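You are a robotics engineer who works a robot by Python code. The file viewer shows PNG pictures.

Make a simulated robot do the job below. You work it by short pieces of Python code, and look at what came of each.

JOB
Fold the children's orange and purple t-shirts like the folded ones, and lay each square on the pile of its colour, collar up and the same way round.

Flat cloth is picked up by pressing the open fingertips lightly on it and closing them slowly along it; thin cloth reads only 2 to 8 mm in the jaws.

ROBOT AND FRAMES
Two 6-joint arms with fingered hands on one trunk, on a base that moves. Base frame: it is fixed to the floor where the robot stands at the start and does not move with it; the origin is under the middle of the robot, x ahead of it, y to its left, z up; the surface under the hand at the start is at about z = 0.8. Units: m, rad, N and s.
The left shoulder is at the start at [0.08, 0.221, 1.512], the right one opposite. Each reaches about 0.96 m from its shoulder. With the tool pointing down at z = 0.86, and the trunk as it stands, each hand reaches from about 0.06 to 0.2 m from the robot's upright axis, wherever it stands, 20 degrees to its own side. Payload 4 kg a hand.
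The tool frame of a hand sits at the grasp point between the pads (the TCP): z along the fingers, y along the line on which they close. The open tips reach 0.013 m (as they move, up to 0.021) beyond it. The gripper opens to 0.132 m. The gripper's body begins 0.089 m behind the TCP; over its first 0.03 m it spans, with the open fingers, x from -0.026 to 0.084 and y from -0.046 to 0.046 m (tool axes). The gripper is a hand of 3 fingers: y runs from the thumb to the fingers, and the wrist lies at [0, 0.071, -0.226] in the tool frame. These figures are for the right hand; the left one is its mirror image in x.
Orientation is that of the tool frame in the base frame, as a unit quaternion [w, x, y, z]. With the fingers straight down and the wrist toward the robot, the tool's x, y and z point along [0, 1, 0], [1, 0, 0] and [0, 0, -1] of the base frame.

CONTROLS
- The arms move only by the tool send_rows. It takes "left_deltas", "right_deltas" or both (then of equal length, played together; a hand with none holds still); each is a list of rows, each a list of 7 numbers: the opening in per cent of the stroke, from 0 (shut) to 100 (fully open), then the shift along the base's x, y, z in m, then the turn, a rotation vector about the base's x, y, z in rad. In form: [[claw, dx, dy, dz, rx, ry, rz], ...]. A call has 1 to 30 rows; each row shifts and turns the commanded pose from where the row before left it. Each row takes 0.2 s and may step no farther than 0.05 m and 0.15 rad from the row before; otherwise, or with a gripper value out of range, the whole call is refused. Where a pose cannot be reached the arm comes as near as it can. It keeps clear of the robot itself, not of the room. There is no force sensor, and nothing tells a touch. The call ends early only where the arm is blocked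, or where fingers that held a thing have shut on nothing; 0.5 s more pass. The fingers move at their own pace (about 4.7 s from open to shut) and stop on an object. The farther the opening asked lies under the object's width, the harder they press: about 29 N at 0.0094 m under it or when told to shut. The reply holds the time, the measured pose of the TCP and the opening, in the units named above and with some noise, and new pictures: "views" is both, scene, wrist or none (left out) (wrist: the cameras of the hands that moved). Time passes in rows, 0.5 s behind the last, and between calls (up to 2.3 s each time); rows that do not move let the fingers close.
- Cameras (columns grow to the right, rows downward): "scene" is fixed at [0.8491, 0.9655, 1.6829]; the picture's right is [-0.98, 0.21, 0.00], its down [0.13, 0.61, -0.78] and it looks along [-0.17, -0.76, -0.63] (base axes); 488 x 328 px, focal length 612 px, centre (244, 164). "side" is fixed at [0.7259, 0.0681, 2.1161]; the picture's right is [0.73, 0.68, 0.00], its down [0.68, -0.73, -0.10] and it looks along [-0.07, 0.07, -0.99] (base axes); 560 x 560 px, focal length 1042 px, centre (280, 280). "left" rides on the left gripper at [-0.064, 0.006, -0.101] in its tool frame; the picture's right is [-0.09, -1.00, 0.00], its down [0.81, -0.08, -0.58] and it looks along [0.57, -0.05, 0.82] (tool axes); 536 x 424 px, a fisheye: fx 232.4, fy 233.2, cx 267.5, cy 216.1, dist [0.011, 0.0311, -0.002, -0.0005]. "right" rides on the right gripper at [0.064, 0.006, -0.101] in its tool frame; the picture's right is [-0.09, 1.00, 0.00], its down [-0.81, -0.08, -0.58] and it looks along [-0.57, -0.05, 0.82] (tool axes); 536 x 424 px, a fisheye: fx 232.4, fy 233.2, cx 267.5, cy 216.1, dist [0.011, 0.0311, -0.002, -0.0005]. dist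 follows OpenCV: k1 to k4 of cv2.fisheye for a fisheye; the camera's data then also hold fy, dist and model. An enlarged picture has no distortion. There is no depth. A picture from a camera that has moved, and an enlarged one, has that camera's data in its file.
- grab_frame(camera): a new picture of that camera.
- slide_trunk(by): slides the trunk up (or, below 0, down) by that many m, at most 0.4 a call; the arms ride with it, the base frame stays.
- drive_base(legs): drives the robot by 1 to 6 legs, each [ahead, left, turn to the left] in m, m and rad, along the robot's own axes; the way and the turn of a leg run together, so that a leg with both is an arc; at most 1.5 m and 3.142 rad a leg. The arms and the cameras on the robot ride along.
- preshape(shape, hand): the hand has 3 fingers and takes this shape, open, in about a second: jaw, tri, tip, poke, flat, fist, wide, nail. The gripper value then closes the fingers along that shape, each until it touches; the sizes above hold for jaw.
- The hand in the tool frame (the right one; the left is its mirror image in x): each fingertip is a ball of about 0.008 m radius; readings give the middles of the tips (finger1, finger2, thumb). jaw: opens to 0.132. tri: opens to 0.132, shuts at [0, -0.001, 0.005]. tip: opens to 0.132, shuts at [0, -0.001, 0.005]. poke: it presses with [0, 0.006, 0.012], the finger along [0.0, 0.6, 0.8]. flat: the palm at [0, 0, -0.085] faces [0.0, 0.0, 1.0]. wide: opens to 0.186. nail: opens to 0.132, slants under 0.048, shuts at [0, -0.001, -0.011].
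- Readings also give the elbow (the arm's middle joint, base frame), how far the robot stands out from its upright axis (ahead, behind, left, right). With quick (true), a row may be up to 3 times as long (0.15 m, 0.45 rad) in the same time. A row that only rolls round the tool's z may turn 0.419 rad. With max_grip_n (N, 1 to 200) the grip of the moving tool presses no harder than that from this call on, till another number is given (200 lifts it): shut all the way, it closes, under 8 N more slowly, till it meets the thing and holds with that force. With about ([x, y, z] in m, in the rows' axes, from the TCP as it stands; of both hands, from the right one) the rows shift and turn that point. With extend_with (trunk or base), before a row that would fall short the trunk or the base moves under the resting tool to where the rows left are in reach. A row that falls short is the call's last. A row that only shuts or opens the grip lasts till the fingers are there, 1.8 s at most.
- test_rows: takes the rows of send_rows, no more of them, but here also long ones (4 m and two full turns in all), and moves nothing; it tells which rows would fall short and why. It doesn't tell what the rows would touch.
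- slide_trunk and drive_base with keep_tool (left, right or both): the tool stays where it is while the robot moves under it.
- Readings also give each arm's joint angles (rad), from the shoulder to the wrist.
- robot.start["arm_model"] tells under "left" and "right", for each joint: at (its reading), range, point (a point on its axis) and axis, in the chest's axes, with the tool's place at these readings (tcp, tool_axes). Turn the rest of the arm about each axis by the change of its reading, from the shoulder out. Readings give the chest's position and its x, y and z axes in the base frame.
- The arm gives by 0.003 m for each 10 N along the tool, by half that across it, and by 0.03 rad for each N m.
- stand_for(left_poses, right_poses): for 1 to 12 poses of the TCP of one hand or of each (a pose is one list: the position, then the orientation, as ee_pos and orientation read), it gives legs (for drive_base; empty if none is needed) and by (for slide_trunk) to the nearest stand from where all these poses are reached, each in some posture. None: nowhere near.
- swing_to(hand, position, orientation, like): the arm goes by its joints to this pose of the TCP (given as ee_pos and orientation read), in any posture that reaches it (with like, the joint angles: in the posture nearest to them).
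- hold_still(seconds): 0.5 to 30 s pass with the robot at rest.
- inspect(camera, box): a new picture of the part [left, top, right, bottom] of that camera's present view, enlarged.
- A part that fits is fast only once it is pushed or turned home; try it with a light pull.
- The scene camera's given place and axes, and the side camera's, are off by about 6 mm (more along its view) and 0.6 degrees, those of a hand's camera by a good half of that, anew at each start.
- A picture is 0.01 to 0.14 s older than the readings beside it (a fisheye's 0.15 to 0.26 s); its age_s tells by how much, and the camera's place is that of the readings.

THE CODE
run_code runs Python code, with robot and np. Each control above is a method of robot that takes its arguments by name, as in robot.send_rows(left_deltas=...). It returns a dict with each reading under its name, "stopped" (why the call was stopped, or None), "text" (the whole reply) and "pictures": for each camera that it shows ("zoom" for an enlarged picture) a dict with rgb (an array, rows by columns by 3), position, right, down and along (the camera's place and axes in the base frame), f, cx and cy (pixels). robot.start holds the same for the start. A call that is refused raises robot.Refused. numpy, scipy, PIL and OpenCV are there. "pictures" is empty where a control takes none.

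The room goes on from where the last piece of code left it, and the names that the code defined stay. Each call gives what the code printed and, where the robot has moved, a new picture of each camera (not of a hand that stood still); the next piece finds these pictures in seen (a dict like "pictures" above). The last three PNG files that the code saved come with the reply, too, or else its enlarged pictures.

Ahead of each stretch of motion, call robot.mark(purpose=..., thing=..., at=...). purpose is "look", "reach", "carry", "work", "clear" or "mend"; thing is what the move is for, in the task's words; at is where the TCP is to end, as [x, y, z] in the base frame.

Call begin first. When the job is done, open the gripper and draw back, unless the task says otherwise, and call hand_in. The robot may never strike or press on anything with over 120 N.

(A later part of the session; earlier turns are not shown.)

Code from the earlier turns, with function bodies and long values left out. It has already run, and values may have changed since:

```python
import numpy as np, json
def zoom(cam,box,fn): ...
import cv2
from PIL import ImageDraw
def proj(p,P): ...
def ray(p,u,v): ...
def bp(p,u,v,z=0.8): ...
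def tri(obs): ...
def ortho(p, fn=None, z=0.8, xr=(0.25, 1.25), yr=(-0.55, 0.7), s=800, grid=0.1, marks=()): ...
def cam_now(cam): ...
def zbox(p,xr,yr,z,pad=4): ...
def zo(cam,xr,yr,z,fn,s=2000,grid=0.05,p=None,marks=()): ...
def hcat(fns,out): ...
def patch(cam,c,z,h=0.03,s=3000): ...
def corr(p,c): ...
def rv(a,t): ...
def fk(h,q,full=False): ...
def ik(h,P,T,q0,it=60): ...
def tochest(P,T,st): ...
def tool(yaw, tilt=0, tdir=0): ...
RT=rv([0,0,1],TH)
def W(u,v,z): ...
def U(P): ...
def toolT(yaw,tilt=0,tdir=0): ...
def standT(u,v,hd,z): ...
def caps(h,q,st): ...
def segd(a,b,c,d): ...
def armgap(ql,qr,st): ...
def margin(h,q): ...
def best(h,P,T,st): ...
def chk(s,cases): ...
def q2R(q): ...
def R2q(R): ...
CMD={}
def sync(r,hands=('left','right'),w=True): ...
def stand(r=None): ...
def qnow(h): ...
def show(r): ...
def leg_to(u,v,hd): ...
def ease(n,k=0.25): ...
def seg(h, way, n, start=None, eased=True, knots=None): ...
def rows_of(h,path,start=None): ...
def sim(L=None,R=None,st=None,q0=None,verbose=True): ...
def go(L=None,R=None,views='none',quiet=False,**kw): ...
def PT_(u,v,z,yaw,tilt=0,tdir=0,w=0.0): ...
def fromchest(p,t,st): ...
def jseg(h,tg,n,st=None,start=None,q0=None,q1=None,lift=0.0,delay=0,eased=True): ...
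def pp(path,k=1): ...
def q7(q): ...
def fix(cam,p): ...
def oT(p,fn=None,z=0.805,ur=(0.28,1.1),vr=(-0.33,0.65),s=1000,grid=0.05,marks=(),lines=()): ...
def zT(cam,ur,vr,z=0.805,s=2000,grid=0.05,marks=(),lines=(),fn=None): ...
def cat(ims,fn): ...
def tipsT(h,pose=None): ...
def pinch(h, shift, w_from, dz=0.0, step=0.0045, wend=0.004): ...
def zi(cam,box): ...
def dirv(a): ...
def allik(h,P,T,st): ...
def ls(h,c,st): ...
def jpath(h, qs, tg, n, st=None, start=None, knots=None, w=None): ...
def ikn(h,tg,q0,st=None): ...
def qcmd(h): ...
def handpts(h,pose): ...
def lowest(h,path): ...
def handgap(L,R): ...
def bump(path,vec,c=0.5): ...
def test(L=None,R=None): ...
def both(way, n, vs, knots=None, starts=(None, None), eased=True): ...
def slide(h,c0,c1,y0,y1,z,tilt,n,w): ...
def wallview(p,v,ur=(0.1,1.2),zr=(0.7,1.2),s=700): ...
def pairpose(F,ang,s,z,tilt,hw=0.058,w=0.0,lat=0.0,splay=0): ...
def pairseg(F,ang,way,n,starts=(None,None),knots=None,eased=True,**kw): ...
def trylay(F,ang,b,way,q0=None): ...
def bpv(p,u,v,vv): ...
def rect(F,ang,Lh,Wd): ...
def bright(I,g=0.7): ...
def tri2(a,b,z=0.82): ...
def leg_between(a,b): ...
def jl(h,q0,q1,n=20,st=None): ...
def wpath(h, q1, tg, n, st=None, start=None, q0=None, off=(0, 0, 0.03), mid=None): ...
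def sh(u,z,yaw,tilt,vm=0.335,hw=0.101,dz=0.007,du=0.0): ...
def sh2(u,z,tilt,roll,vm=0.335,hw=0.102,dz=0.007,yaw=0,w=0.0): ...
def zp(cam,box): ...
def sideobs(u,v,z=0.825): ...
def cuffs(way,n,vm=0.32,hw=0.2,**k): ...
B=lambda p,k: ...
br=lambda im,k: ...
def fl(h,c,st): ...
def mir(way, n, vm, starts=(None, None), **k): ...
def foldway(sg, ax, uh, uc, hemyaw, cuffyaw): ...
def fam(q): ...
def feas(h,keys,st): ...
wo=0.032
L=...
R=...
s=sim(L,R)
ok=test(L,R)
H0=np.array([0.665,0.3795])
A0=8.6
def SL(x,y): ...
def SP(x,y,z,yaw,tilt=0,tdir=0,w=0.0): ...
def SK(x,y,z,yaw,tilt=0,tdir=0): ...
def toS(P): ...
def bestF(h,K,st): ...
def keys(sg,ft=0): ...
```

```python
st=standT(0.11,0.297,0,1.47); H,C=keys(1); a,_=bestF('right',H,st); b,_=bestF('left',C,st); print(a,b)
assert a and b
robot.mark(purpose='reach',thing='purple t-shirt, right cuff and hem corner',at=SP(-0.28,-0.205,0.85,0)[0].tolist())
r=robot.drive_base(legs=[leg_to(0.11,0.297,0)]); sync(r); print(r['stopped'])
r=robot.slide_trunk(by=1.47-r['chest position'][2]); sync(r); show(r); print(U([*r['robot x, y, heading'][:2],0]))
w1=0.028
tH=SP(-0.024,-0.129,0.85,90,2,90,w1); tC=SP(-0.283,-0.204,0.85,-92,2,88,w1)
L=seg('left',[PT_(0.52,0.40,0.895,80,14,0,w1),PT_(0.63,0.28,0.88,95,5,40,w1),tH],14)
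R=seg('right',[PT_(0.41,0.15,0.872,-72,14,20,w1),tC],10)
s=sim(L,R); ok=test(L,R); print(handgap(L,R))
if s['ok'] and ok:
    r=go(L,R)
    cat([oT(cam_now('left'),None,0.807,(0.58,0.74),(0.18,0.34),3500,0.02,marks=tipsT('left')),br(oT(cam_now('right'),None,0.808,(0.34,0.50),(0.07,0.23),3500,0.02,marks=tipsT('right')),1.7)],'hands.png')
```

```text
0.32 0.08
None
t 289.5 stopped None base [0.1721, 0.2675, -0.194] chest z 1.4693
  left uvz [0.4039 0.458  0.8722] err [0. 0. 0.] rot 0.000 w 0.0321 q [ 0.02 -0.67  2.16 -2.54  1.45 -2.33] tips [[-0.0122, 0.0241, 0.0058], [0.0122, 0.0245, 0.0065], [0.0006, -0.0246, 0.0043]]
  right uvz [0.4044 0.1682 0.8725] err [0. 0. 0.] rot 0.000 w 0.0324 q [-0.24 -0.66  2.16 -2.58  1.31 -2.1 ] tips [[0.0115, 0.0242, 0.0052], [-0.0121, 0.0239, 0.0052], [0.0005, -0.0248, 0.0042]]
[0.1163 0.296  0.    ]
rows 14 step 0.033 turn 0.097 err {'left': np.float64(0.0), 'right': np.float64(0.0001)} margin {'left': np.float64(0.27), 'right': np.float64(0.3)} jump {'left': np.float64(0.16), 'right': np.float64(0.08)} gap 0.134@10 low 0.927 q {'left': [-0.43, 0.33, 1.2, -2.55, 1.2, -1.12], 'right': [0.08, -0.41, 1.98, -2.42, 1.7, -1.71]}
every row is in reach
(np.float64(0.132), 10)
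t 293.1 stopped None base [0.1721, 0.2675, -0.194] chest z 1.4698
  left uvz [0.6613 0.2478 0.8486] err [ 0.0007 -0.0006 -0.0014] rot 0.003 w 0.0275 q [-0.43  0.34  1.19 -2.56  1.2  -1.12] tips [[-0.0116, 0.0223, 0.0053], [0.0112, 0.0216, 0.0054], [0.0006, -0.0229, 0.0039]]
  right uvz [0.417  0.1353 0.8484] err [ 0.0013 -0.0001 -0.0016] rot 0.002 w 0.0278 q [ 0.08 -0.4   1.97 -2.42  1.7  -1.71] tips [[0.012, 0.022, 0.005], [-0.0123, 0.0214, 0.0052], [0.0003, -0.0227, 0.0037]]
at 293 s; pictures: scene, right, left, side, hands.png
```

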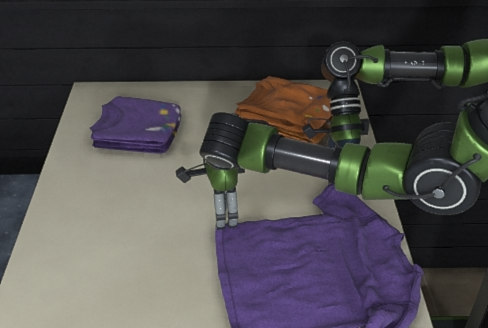

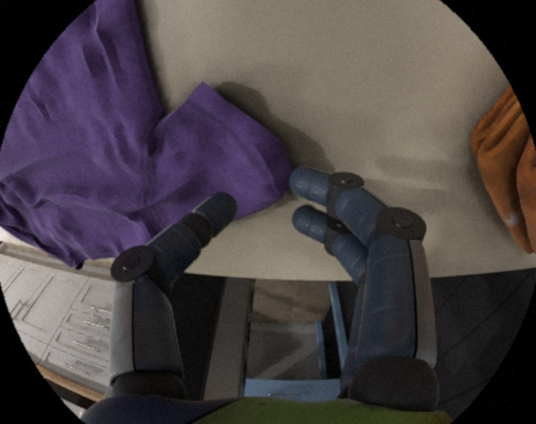

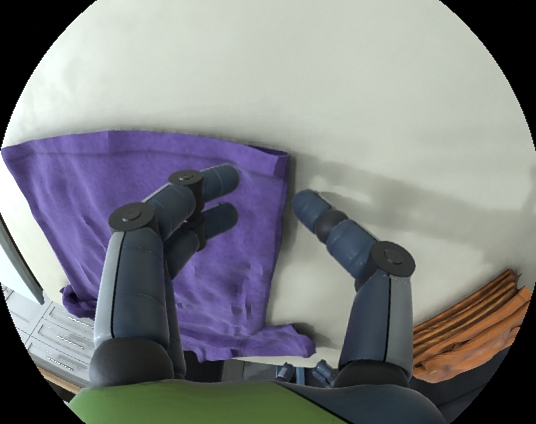

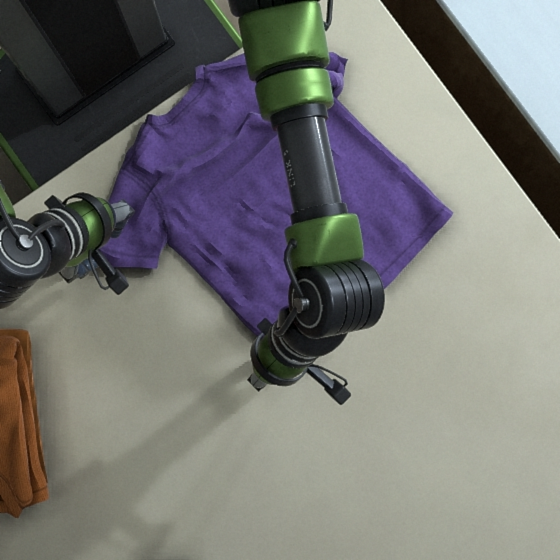

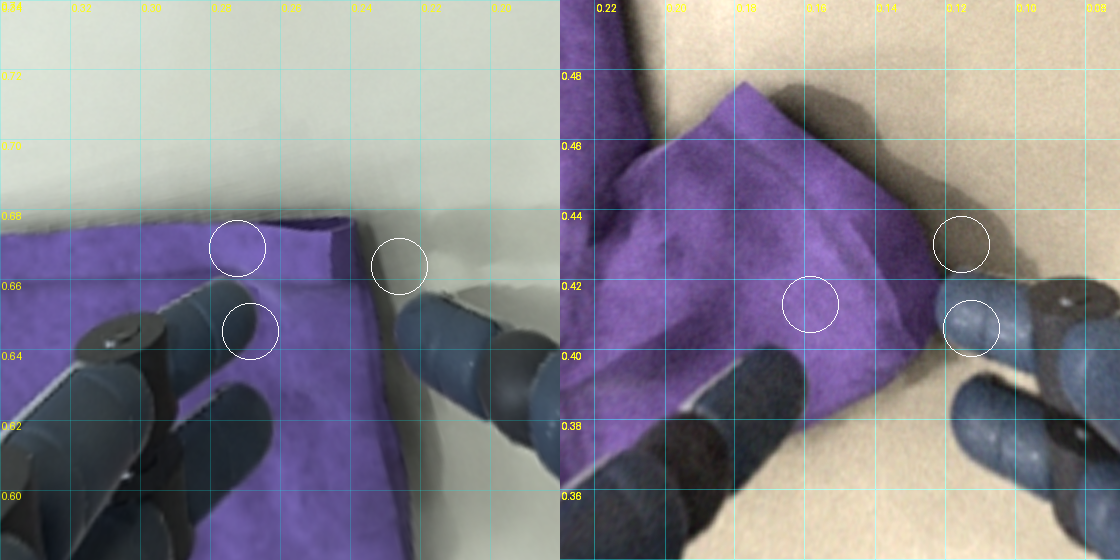

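```python
L=seg('left',[SP(-0.027,-0.127,0.8145,90,2,90,w1)],5); R=seg('right',[SP(-0.284,-0.204,0.8142,-92,2,88,w1)],5)
sv=dict(CMD); CMD['left']=L[-1]; CMD['right']=R[-1]
PL=pinch('left',0.9*dirv(A0+90),w1); PR=pinch('right',0.5*dirv(A0+88),w1); CMD.update(sv)
r=go(L,R,quiet=True)
robot.mark(purpose='work',thing='purple t-shirt: pinch right cuff and hem corner',at=PR[-1][0].tolist())
r=go(PL,PR)
print(toS(U(CMD['left'][0])),toS(U(CMD['right'][0])))
cat([zi('left',[190,110,350,270]),br(zi('right',[190,110,350,270]),1.7)],'hands.png')
```

```text
t 296.4 stopped None base [0.1721, 0.2675, -0.194] chest z 1.4698
  left uvz [0.657  0.2605 0.8136] err [ 0.0013 -0.0001 -0.0009] rot 0.003 w 0.0119 q [-0.41  0.33  1.1  -2.52  1.13 -1.2 ] tips [[-0.0123, 0.009, 0.0033], [0.0124, 0.0083, 0.0023], [-0.0001, -0.0028, -0.0027]]
  right uvz [0.4149 0.1408 0.8134] err [ 0.0009 -0.0004 -0.0008] rot 0.001 w 0.0095 q [ 0.05 -0.39  1.86 -2.42  1.61 -1.76] tips [[0.0118, 0.0065, 0.0024], [-0.012, 0.0095, 0.0032], [0.0, -0.0036, -0.0007]]
[-0.027  -0.1162] [-0.2838 -0.198 ]
at 296 s; pictures: scene, right, left, side, hands.png
```

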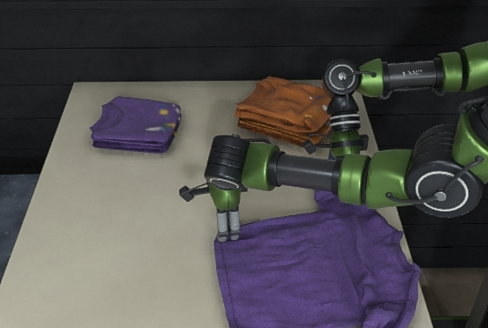

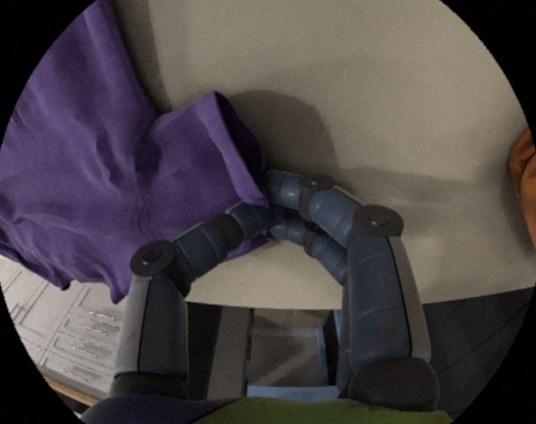

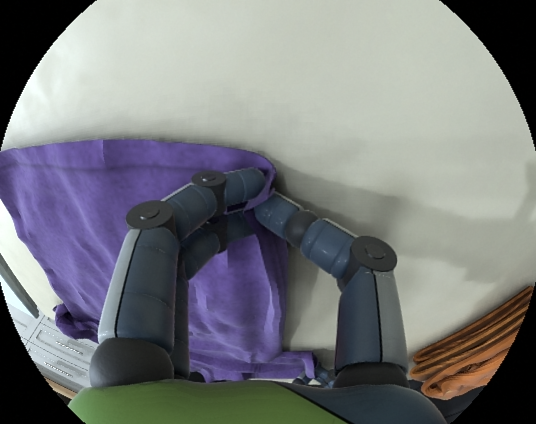

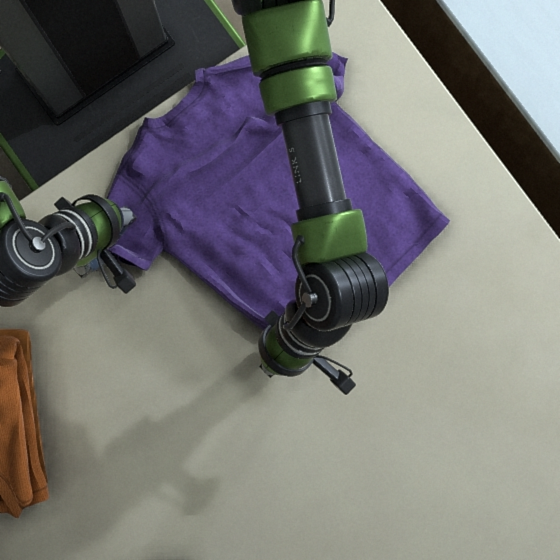

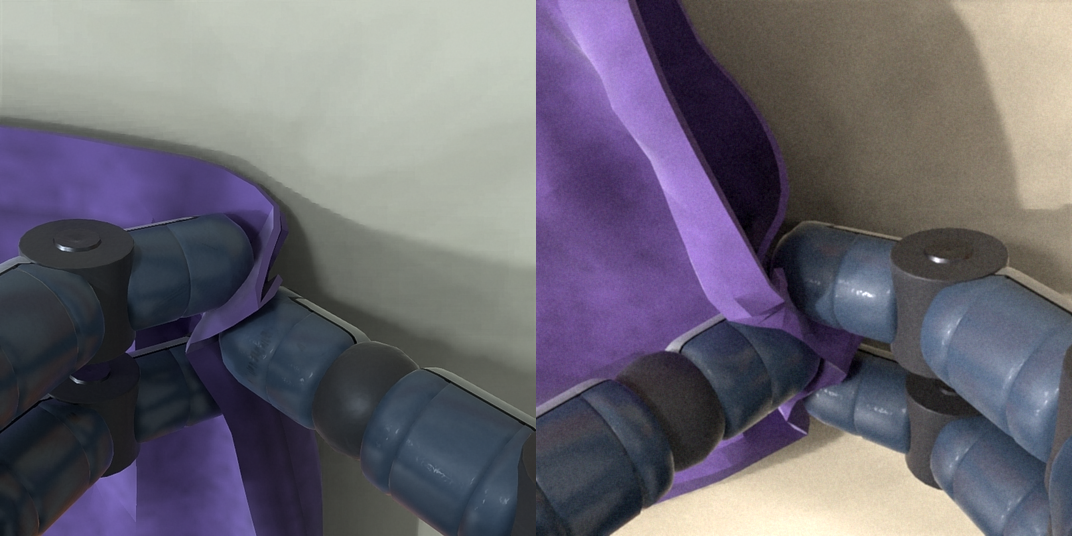

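```python
def SO(cam,xr=(-0.42,0.05),yr=(-0.26,0.26),z=0.808,s=1700,lines=(),p=None,marks=()):
    # ortho in the shirt frame
    if p is None:
        p=fix(cam,cam_now(cam))
        if cam in('side','scene'):
            C=np.array([W(*SL(a,b),z) for a in xr for b in yr]); uv=proj(p,C); Hh,Wd=p['rgb'].shape[:2]
            b=[int(max(0,uv[:,0].min()-3)),int(max(0,uv[:,1].min()-3)),int(min(Wd,uv[:,0].max()+3)),int(min(Hh,uv[:,1].max()+3))]
            if max((b[2]-b[0])/Wd,(b[3]-b[1])/Hh)<0.7: p=zp(cam,b)
    xs=xr[1]-np.arange(int(round((xr[1]-xr[0])*s)))/s; ys=yr[1]-np.arange(int(round((yr[1]-yr[0])*s)))/s
    A,Bb=np.meshgrid(xs,ys,indexing='ij'); T=H0+A[...,None]*dirv(A0)+Bb[...,None]*dirv(A0+90); P=np.concatenate([T,np.full_like(A,z)[...,None]],-1)@RT.T
    uv=proj(p,P).astype(np.float32); im=cv2.remap(np.ascontiguousarray(p['rgb']),uv[...,0],uv[...,1],cv2.INTER_CUBIC)
    I=br(im,1.7 if cam=='right' else 1.0 if cam=='left' else 1.3); d=ImageDraw.Draw(I,'RGBA'); f=lambda m:((yr[1]-m[1])*s,(xr[1]-m[0])*s); g=0.05 if s<2400 else 0.02
    for x in np.arange(np.ceil(xr[0]/g)*g,xr[1],g): r_=(xr[1]-x)*s; d.line([(0,r_),(I.width,r_)],fill=(0,255,255,55)); d.text((2,r_),'%.2f'%x,fill=(255,255,0,255))
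    for y in np.arange(np.ceil(yr[0]/g)*g,yr[1],g): c=(yr[1]-y)*s; d.line([(c,0),(c,I.height)],fill=(0,255,255,55)); d.text((c+2,2),'%.2f'%y,fill=(255,255,0,255))
    for y in lines: d.line([f((xr[0],y)),f((xr[1],y))],fill=(0,255,0,200))
    for m in marks: c,r_=f(toS(m)); k=0.008*s; d.ellipse([c-k,r_-k,c+k,r_+k],outline=(255,255,255,255))
    return I
SO('side',lines=(0.085,0,-0.085)).save('zs.png')
```

```text
at 296 s; pictures: zs.png
```

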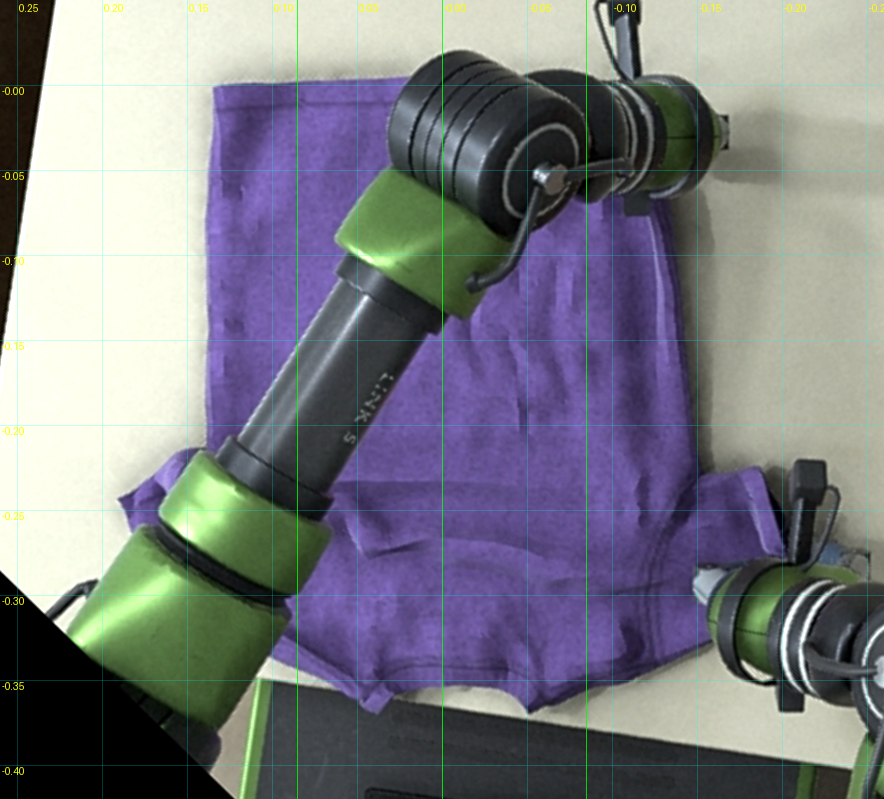

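```python
H0=H0-0.007*dirv(A0+90)
kn=[0,0.24,0.5,0.75,1]
L=seg('left',[SP(-0.027,-0.105,0.833,90,2,-90),SP(-0.027,-0.089,0.845,90,10,-90),SP(-0.027,-0.070,0.843,90,16,-90),SP(-0.027,-0.055,0.833,90,20,-90)],16,knots=kn)
R=seg('right',[SP(-0.284,-0.170,0.866,-87,8,10),SP(-0.284,-0.112,0.906,-80,13,-25),SP(-0.284,-0.04,0.899,-74,16,-50),SP(-0.284,0.008,0.846,-70,18,-62)],16,knots=kn)
s=sim(L,R); print(handgap(L,R),[round(float(np.linalg.norm(a[0]-b[0])),3) for a,b in zip(L,R)][::2])
if s['ok'] and test(L,R):
    robot.mark(purpose='work',thing='purple t-shirt: fold the right side in',at=R[-1][0].tolist())
    r=go(L,R)
    ln=(0.085,0,-0.085)
    cat([SO('side',yr=(-0.18,0.22),lines=ln,s=1500),SO('scene',yr=(-0.18,0.22),lines=ln,s=1500)],'zs.png')
    cat([SO('left',(-0.2,0.04),(-0.14,0.12),lines=ln,s=2200),SO('right',(-0.40,-0.12),(-0.14,0.12),lines=ln,s=2200)],'hands.png')
```

```text
rows 16 step 0.024 turn 0.057 err {'left': np.float64(0.0001), 'right': np.float64(0.0001)} margin {'left': np.float64(0.35), 'right': np.float64(0.05)} jump {'left': np.float64(0.05), 'right': np.float64(0.14)} gap 0.054@15 low 0.894 q {'left': [-0.14, 0.17, 1.25, -2.08, 1.25, -1.55], 'right': [-0.97, -0.18, 1.83, -2.81, 1.43, -1.12]}
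(np.float64(0.141), 12) [0.269, 0.268, 0.267, 0.266, 0.264, 0.265, 0.265, 0.265]
every row is in reach
t 300.6 stopped None base [0.1721, 0.2675, -0.194] chest z 1.4698
  left uvz [0.6482 0.3151 0.8314] err [ 0.0006  0.001  -0.0016] rot 0.005 w 0.0097 q [-0.14  0.18  1.25 -2.08  1.25 -1.55] tips [[-0.0114, 0.0086, 0.0027], [0.0117, 0.0068, 0.003], [0.0001, -0.0028, -0.0014]]
  right uvz [0.3855 0.3381 0.8448] err [ 0.0015  0.0001 -0.0012] rot 0.008 w 0.0089 q [-0.96 -0.18  1.82 -2.81  1.44 -1.13] tips [[0.0119, 0.0058, 0.0017], [-0.012, 0.0095, 0.0032], [0.0, -0.0036, -0.0007]]
at 301 s; pictures: scene, right, left, side, zs.png, hands.png
```

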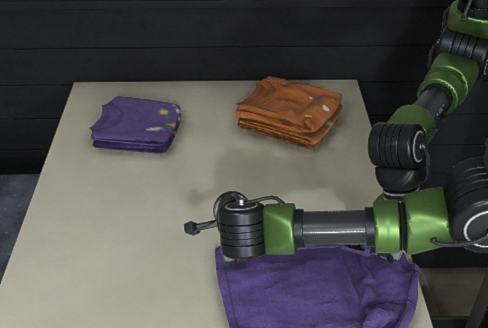

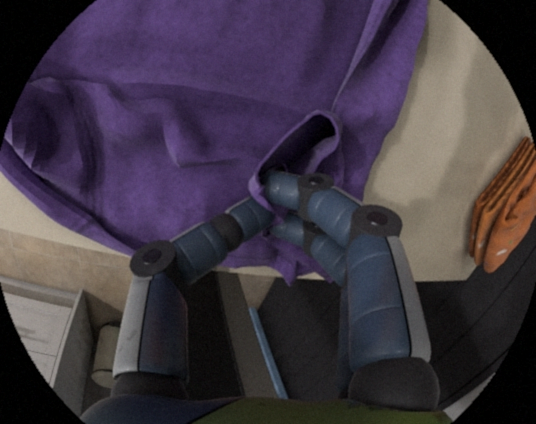

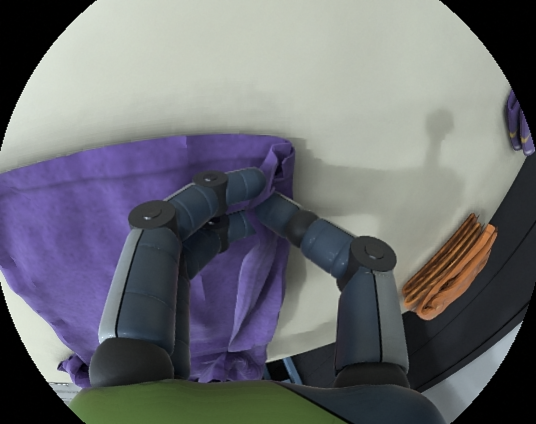

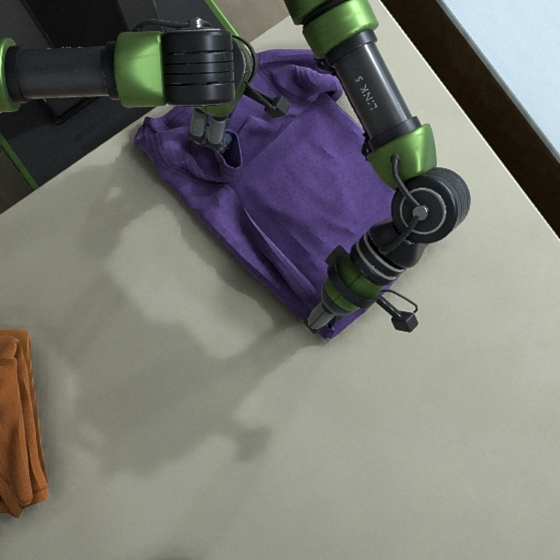

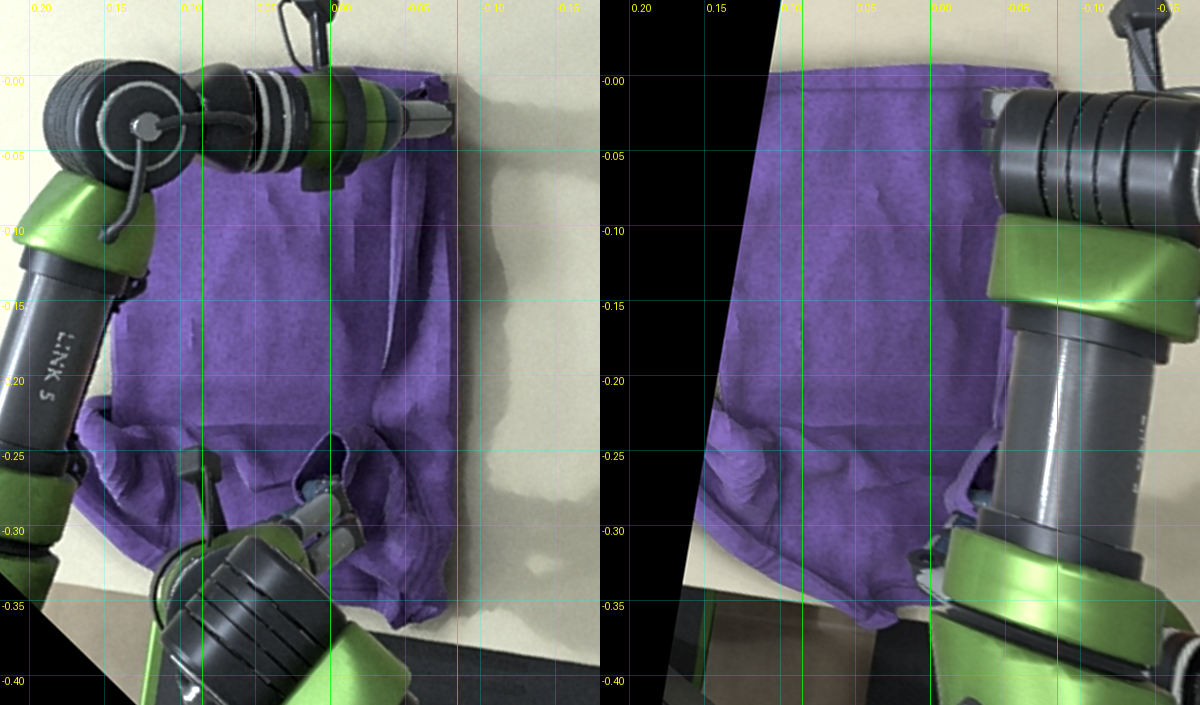

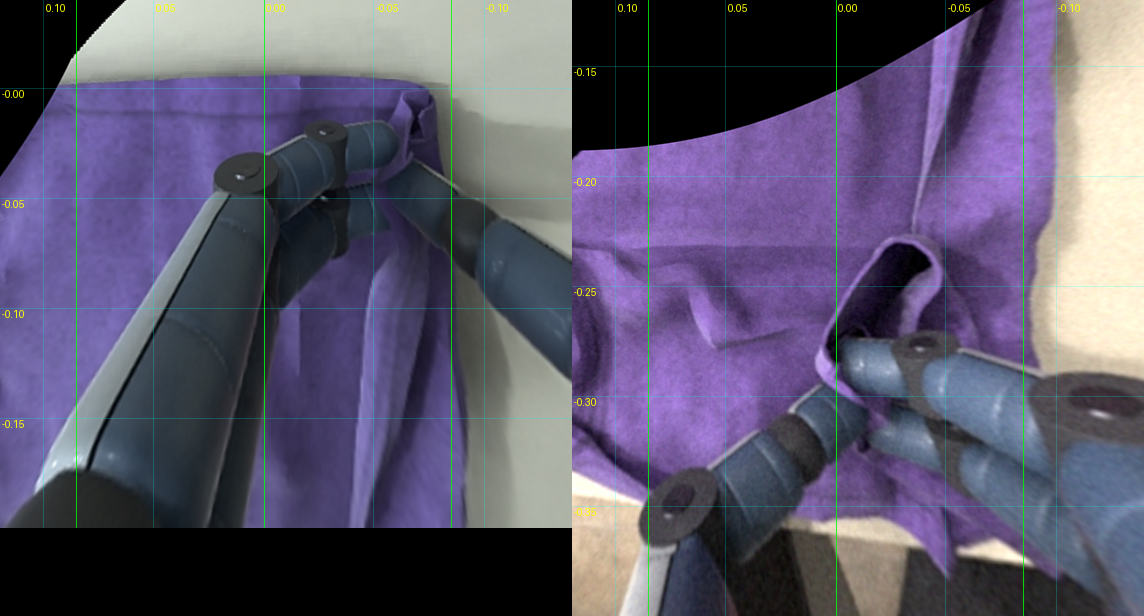

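```python
wo=0.032
L=seg('left',[SP(-0.027,-0.057,0.830,90,18,-90)],2,eased=False); R=seg('right',[SP(-0.284,0.012,0.838,-70,16,-62)],2,eased=False)
L+=[(L[-1][0],L[-1][1],wo)]; R+=[(R[-1][0],R[-1][1],wo)]
L+=seg('left',[SP(-0.027,-0.047,0.832,90,4,-90,wo)],4,start=L[-1],eased=False); R+=seg('right',[SP(-0.284,0.022,0.837,-72,5,-60,wo)],4,start=R[-1],eased=False)
L+=seg('left',[SP(-0.027,-0.032,0.832,90,8,90,wo),SP(-0.027,0.005,0.831,90,10,90,wo),SP(-0.03,0.04,0.89,90,6,60,wo)],12,start=L[-1],knots=[0,0.25,0.66,1])
R+=seg('right',[SP(-0.282,0.037,0.834,-75,3,60,wo),SP(-0.278,0.078,0.832,-77,5,70,wo),SP(-0.275,0.08,0.885,-77,6,30,wo)],12,start=R[-1],knots=[0,0.25,0.7,1])
s=sim(L,R); print(handgap(L,R),lowest('left',L),lowest('right',R))
if s['ok'] and test(L,R) and s['gap']>0.012:
    robot.mark(purpose='work',thing='purple t-shirt: smooth the right flap',at=SP(-0.278,0.078,0.832,0)[0].tolist())
    r=go(L,R)
    cat([SO('side',yr=(-0.18,0.22),lines=ln,s=1500),SO('scene',yr=(-0.18,0.22),lines=ln,s=1500)],'zs.png')
    cat([SO('left',(-0.2,0.04),(-0.14,0.16),lines=ln,s=2200),SO('right',(-0.40,-0.12),(-0.14,0.22),lines=ln,s=2200)],'hands.png')
```

```text
rows 19 step 0.022 turn 0.076 err {'left': np.float64(0.0002), 'right': np.float64(0.0002)} margin {'left': np.float64(0.22), 'right': np.float64(0.07)} jump {'left': np.float64(0.09), 'right': np.float64(0.06)} gap 0.032@18 low 0.901 q {'left': [-0.15, 0.1, 1.64, -2.58, 1.5, -1.26], 'right': [-0.92, -0.17, 1.88, -2.55, 1.27, -1.1]}
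(np.float64(0.12), 18) 0.8098283095535255 0.8167388058588648
every row is in reach
t 306.1 stopped None base [0.1721, 0.2675, -0.194] chest z 1.4698
  left uvz [0.6309 0.4081 0.8891] err [ 0.0005  0.0005 -0.0009] rot 0.005 w 0.0313 q [-0.15  0.1   1.64 -2.58  1.5  -1.26] tips [[-0.0127, 0.0239, 0.0045], [0.0126, 0.0232, 0.0051], [-0.0002, -0.0254, 0.0039]]
  right uvz [0.3829 0.4101 0.8847] err [ 0.0007 -0.0005 -0.0003] rot 0.005 w 0.0313 q [-0.92 -0.16  1.88 -2.55  1.27 -1.12] tips [[0.0123, 0.0237, 0.0058], [-0.0118, 0.0239, 0.0047], [0.0002, -0.0251, 0.0038]]
at 306 s; pictures: scene, right, left, side, zs.png, hands.png
```

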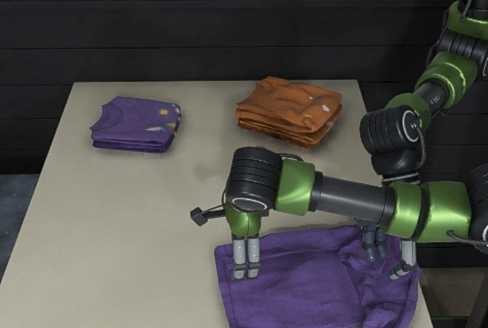

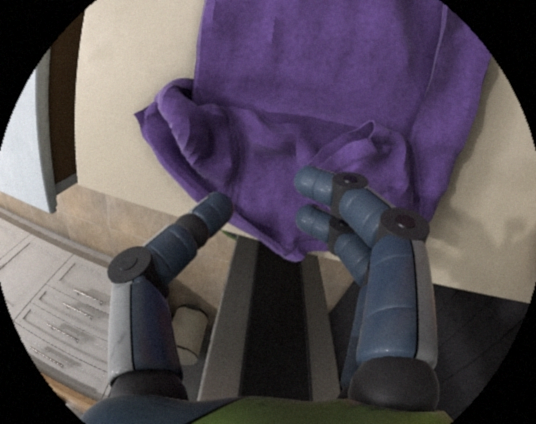

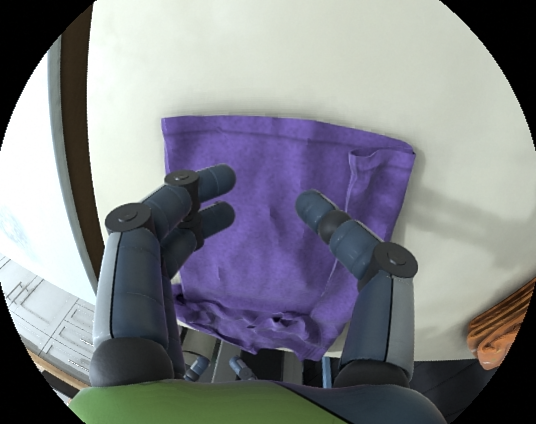

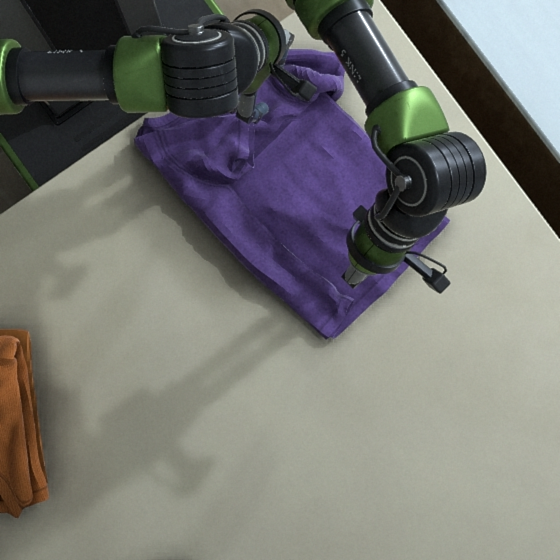

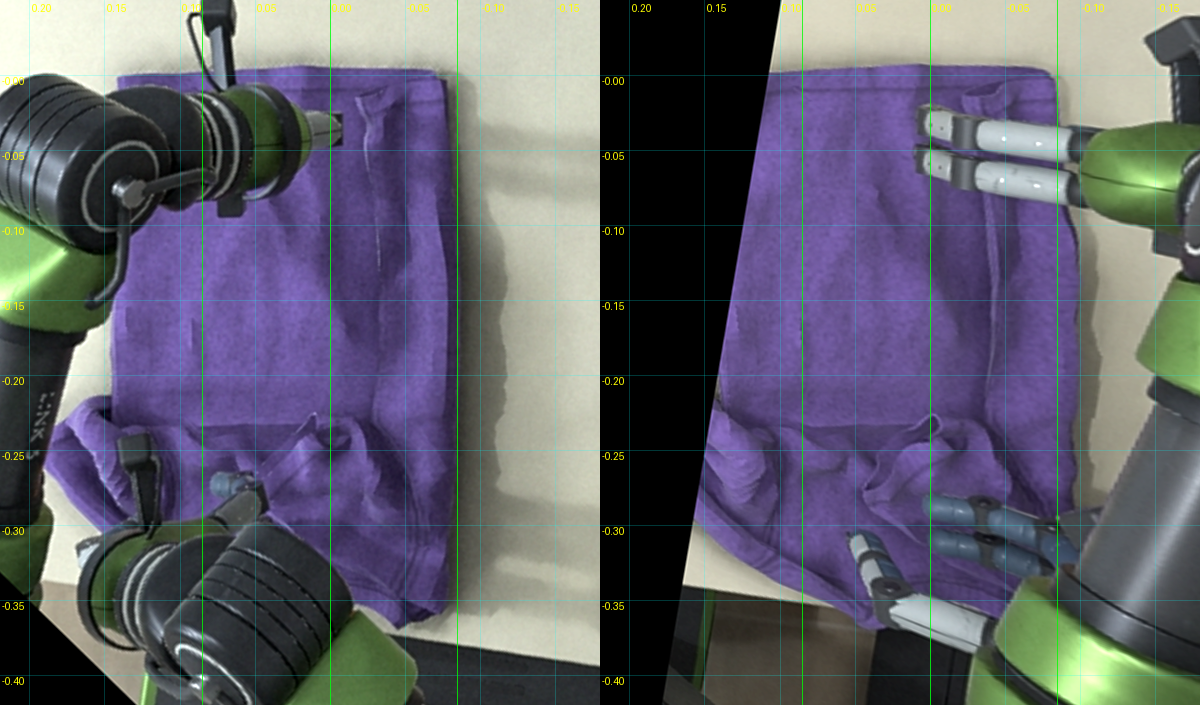

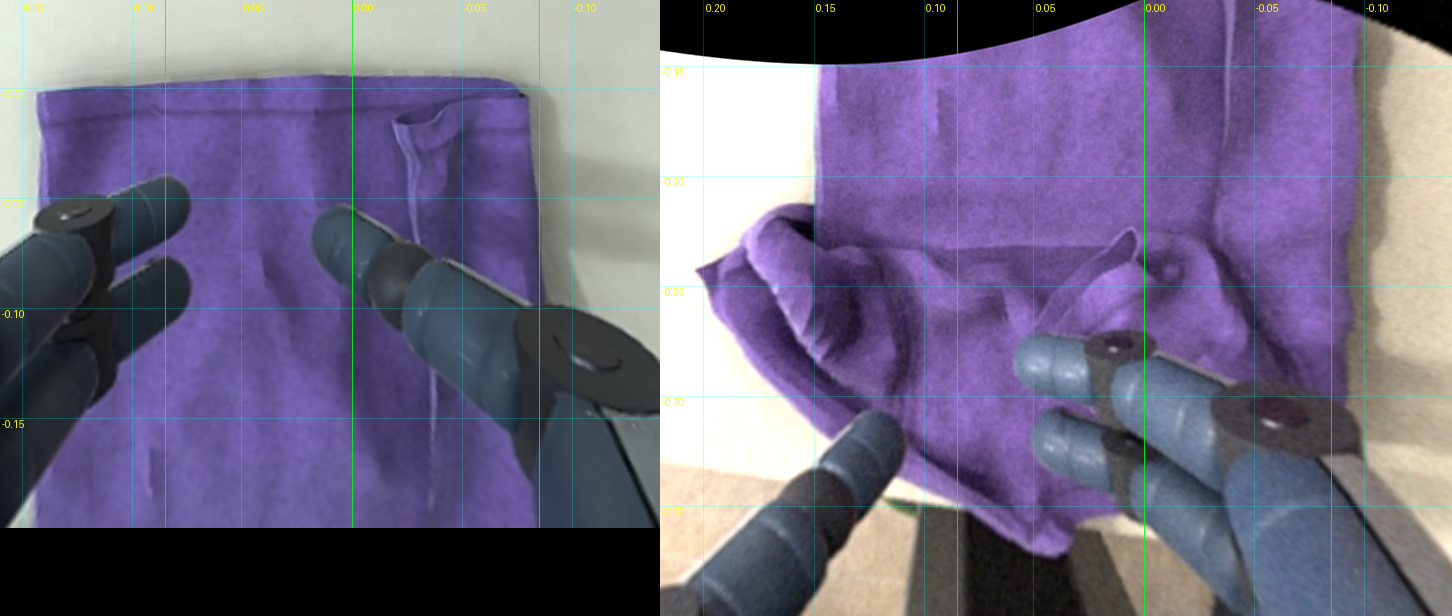

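```python
zr10=zp('right',[120,60,250,220]); zs10=zp('side',[270,20,370,120])
cat([B(zr10,1.9),B(zs10,1.5)],'hands.png')
```

```text
at 306 s; pictures: hands.png
```

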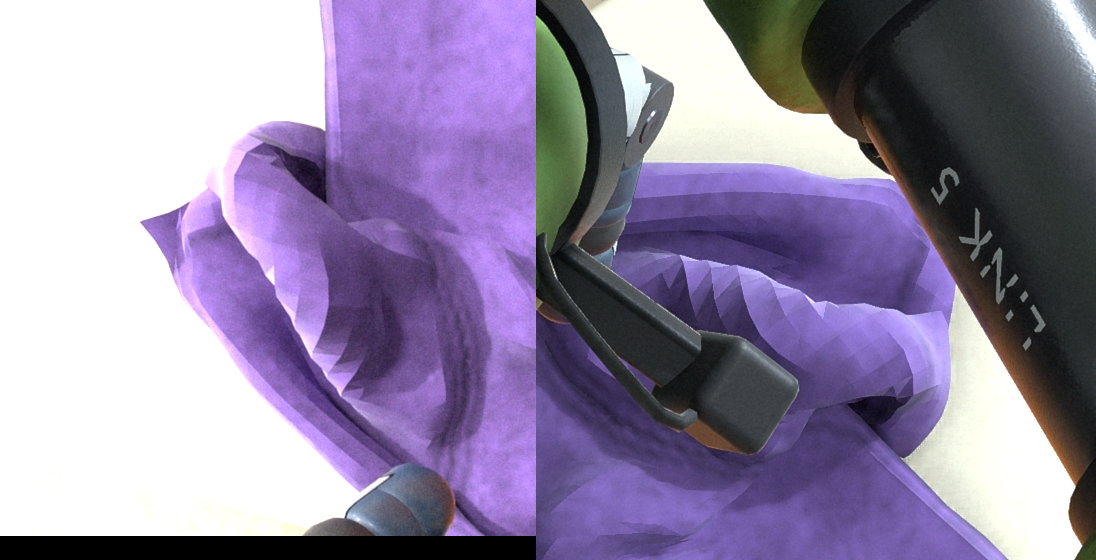

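```python
w1=0.028
tC=SP(-0.249,0.187,0.862,62,2,-118,w1); tH=SP(-0.027,0.129,0.85,-90,2,-90,w1)
L=seg('left',[SP(-0.07,0.16,0.90,85,8,0,w1),SP(-0.18,0.225,0.895,72,8,-20,w1),tC],16,knots=[0,0.35,0.68,1])
R=seg('right',[SP(-0.235,0.0,0.90,-80,6,30,w1),SP(-0.12,-0.01,0.895,-85,4,30,w1),SP(-0.04,0.08,0.88,-89,2,0,w1),tH],18,knots=[0,0.28,0.55,0.8,1])
s=sim(L,R); ok=test(L,R); print(handgap(L,R))
if s['ok'] and ok and s['gap']>0.015:
    robot.mark(purpose='reach',thing='purple t-shirt, left cuff and hem corner',at=SP(-0.249,0.187,0.814,0)[0].tolist())
    r=go(L,R)
    cat([SO('left',(-0.34,-0.17),(0.08,0.25),s=3200,marks=tipsT('left')),SO('right',(-0.12,0.04),(0.05,0.21),s=3200,marks=tipsT('right')),zi('left',[180,90,350,260])],'hands.png')
```

```text
rows 18 step 0.040 turn 0.055 err {'left': np.float64(0.0241), 'right': np.float64(0.0002)} margin {'left': np.float64(0.0), 'right': np.float64(0.32)} jump {'left': np.float64(0.11), 'right': np.float64(0.14)} gap 0.041@0 low 0.927 q {'left': [0.34, -0.39, 2.0, -2.52, 2.01, -2.08], 'right': [-0.69, 0.55, 0.85, -2.51, 1.11, -1.23]}
left hand would fall short: row 11, 12 (row 11: joint 5 at its end (1 is at the shoulder); short by 0.009 m and 0.035 rad; the last pose is in reach with the trunk moved by 0.05 m; with extend_with the robot looks for a place from which the rows are in reach)
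(np.float64(0.09), 17)
at 306 s; pictures: scene, side
```

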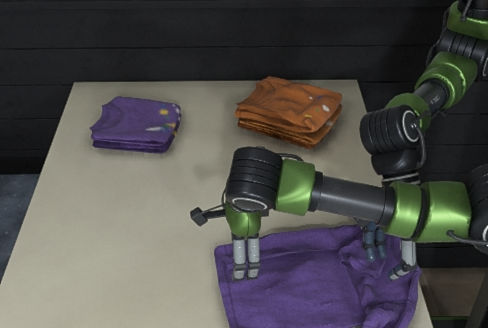

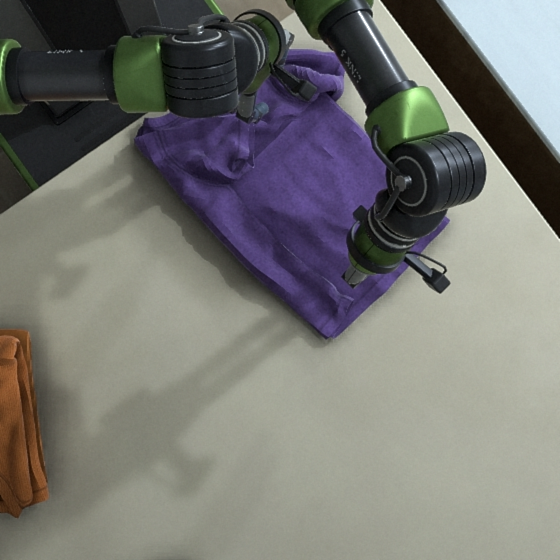

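```python
tC=SP(-0.249,0.187,0.86,65,5,-10,w1)
L=seg('left',[SP(-0.07,0.16,0.895,85,8,0,w1),SP(-0.18,0.215,0.885,74,12,0,w1),tC],16,knots=[0,0.35,0.68,1])
s=sim(L,R); ok=test(L,R); print(handgap(L,R))
if s['ok'] and ok and s['gap']>0.015:
    robot.mark(purpose='reach',thing='purple t-shirt, left cuff and hem corner',at=SP(-0.249,0.187,0.814,0)[0].tolist())
    r=go(L,R)
    cat([SO('left',(-0.34,-0.17),(0.08,0.25),s=3200,marks=tipsT('left')),SO('right',(-0.12,0.04),(0.05,0.21),s=3200,marks=tipsT('right')),zi('left',[180,90,350,260])],'hands.png')
```

```text
rows 18 step 0.040 turn 0.048 err {'left': np.float64(0.0001), 'right': np.float64(0.0002)} margin {'left': np.float64(0.08), 'right': np.float64(0.32)} jump {'left': np.float64(0.11), 'right': np.float64(0.14)} gap 0.041@0 low 0.927 q {'left': [0.35, -0.47, 2.05, -2.53, 1.91, -2.13], 'right': [-0.69, 0.55, 0.85, -2.51, 1.11, -1.23]}
left hand would fall short: row 13, 14, 15, 16 (row 13: the arm would meet the robot's body; short by 0.014 m and 0.035 rad; the last pose is in reach with the trunk moved by 0.1 m; with extend_with the robot looks for a place from which the rows are in reach)
(np.float64(0.096), 3)
at 306 s; pictures: scene, side
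```

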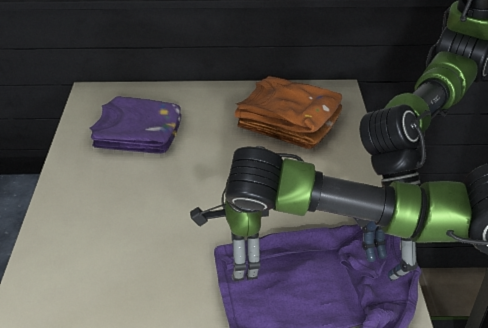

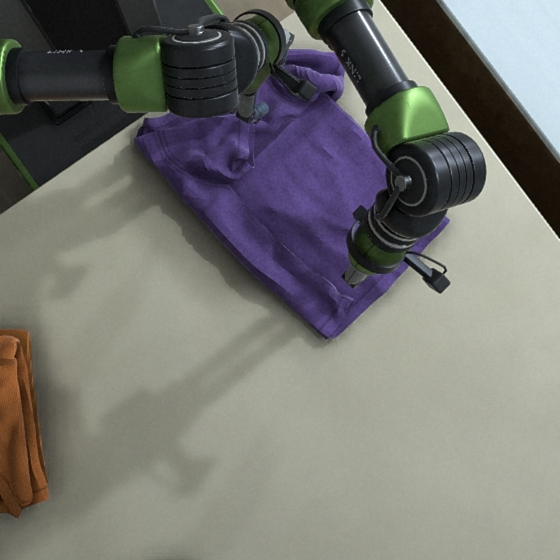

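```python
def elbow(h,q):
    p,t,pts,axs=fk(h,q,True); return pts[2]
def probe(h,tg,via=None,n=14):
    P=seg(h,([via] if via else [])+[tg],n); t=robot.test_rows(**{h+'_deltas':rows_of(h,P)})['text']
    q=ikn(h,tg,qnow(h)); return ('every row is in reach' in t, np.round(q,2).tolist(), np.round(elbow(h,q),3).tolist(), t[:150] if 'every row' not in t else '')
via=SP(-0.12,0.17,0.885,70,8,0,w1)
for k in [(-0.249,0.187,0.855,45,3,0),(-0.249,0.187,0.814,45,1,-135),(-0.249,0.187,0.814,60,1,-135),(-0.27,0.20,0.84,45,6,60),(-0.285,0.205,0.845,45,12,70),(-0.285,0.205,0.845,55,20,75),(-0.285,0.18,0.87,55,20,75),(-0.285,0.18,0.87,55,12,60)]:
    try: print(k,probe('left',SP(*k,w1),via))
    except AssertionError as e: print(k,'no ik')
```

```text
(-0.249, 0.187, 0.855, 45, 3, 0) no ik
(-0.249, 0.187, 0.814, 45, 1, -135) no ik
(-0.249, 0.187, 0.814, 60, 1, -135) (True, [0.31, -0.38, 1.85, -2.57, 1.93, -2.18], [-0.022, 0.189, -0.363], '')
(-0.27, 0.2, 0.84, 45, 6, 60) no ik
(-0.285, 0.205, 0.845, 45, 12, 70) (True, [0.13, -0.51, 2.06, -2.81, 1.95, -2.25], [-0.074, 0.2, -0.346], '')
(-0.285, 0.205, 0.845, 55, 20, 75) (True, [-0.01, -0.54, 2.08, -2.85, 1.79, -1.96], [-0.086, 0.222, -0.341], '')
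(-0.285, 0.18, 0.87, 55, 20, 75) (True, [-0.14, -0.54, 2.15, -2.81, 1.82, -1.8], [-0.082, 0.243, -0.342], '')
(-0.285, 0.18, 0.87, 55, 12, 60) (True, [0.05, -0.56, 2.16, -2.71, 1.85, -2.01], [-0.093, 0.211, -0.337], '')
at 306 s; pictures: scene, side
```

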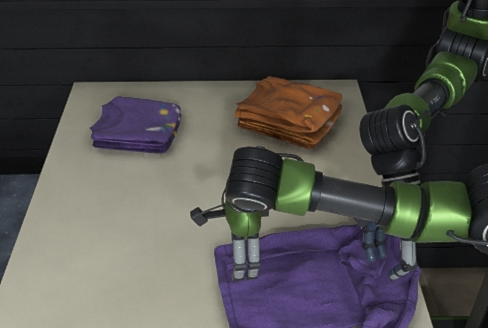

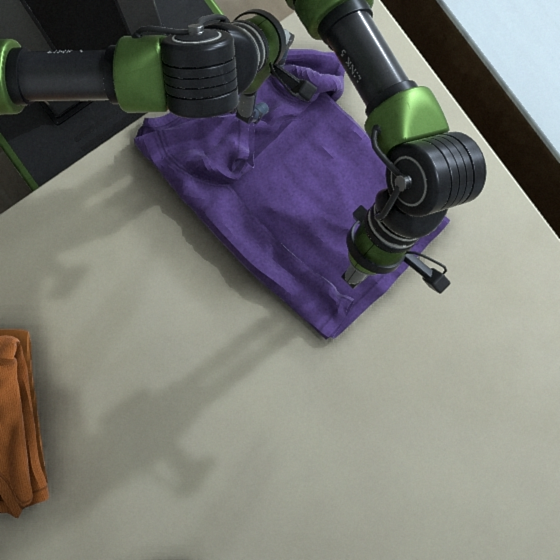

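```python
tC=SP(-0.249,0.187,0.858,60,8,60,w1)
L=seg('left',[SP(-0.07,0.16,0.895,85,8,20,w1),SP(-0.18,0.21,0.885,72,12,55,w1),tC],16,knots=[0,0.35,0.68,1])
s=sim(L,R); ok=test(L,R); print(handgap(L,R))
if s['ok'] and ok and s['gap']>0.015:
    robot.mark(purpose='reach',thing='purple t-shirt, left cuff and hem corner',at=SP(-0.249,0.187,0.814,0)[0].tolist())
    r=go(L,R)
    cat([SO('left',(-0.34,-0.17),(0.08,0.25),s=3200,marks=tipsT('left')),SO('right',(-0.12,0.04),(0.05,0.21),s=3200,marks=tipsT('right')),zi('left',[180,90,350,260])],'hands.png')
```

```text
rows 18 step 0.040 turn 0.062 err {'left': np.float64(0.0001), 'right': np.float64(0.0002)} margin {'left': np.float64(0.11), 'right': np.float64(0.32)} jump {'left': np.float64(0.08), 'right': np.float64(0.14)} gap 0.041@0 low 0.927 q {'left': [0.18, -0.45, 2.06, -2.65, 1.89, -2.04], 'right': [-0.69, 0.55, 0.85, -2.51, 1.11, -1.23]}
every row is in reach
(np.float64(0.087), 12)
t 310.3 stopped None base [0.1721, 0.2675, -0.194] chest z 1.4698
  left uvz [0.3928 0.5209 0.8566] err [ 0.0009  0.0006 -0.0014] rot 0.003 w 0.027 q [ 0.18 -0.45  2.06 -2.65  1.89 -2.04] tips [[-0.0118, 0.0222, 0.0047], [0.0121, 0.0223, 0.0045], [-0.0003, -0.0227, 0.0037]]
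  right uvz [0.6211 0.4956 0.8494] err [ 0.0011 -0.0005 -0.0006] rot 0.005 w 0.0273 q [-0.69  0.56  0.84 -2.51  1.11 -1.24] tips [[0.012, 0.022, 0.0046], [-0.0115, 0.0218, 0.0052], [0.0004, -0.0242, 0.0032]]
at 310 s; pictures: scene, right, left, side, hands.png
```

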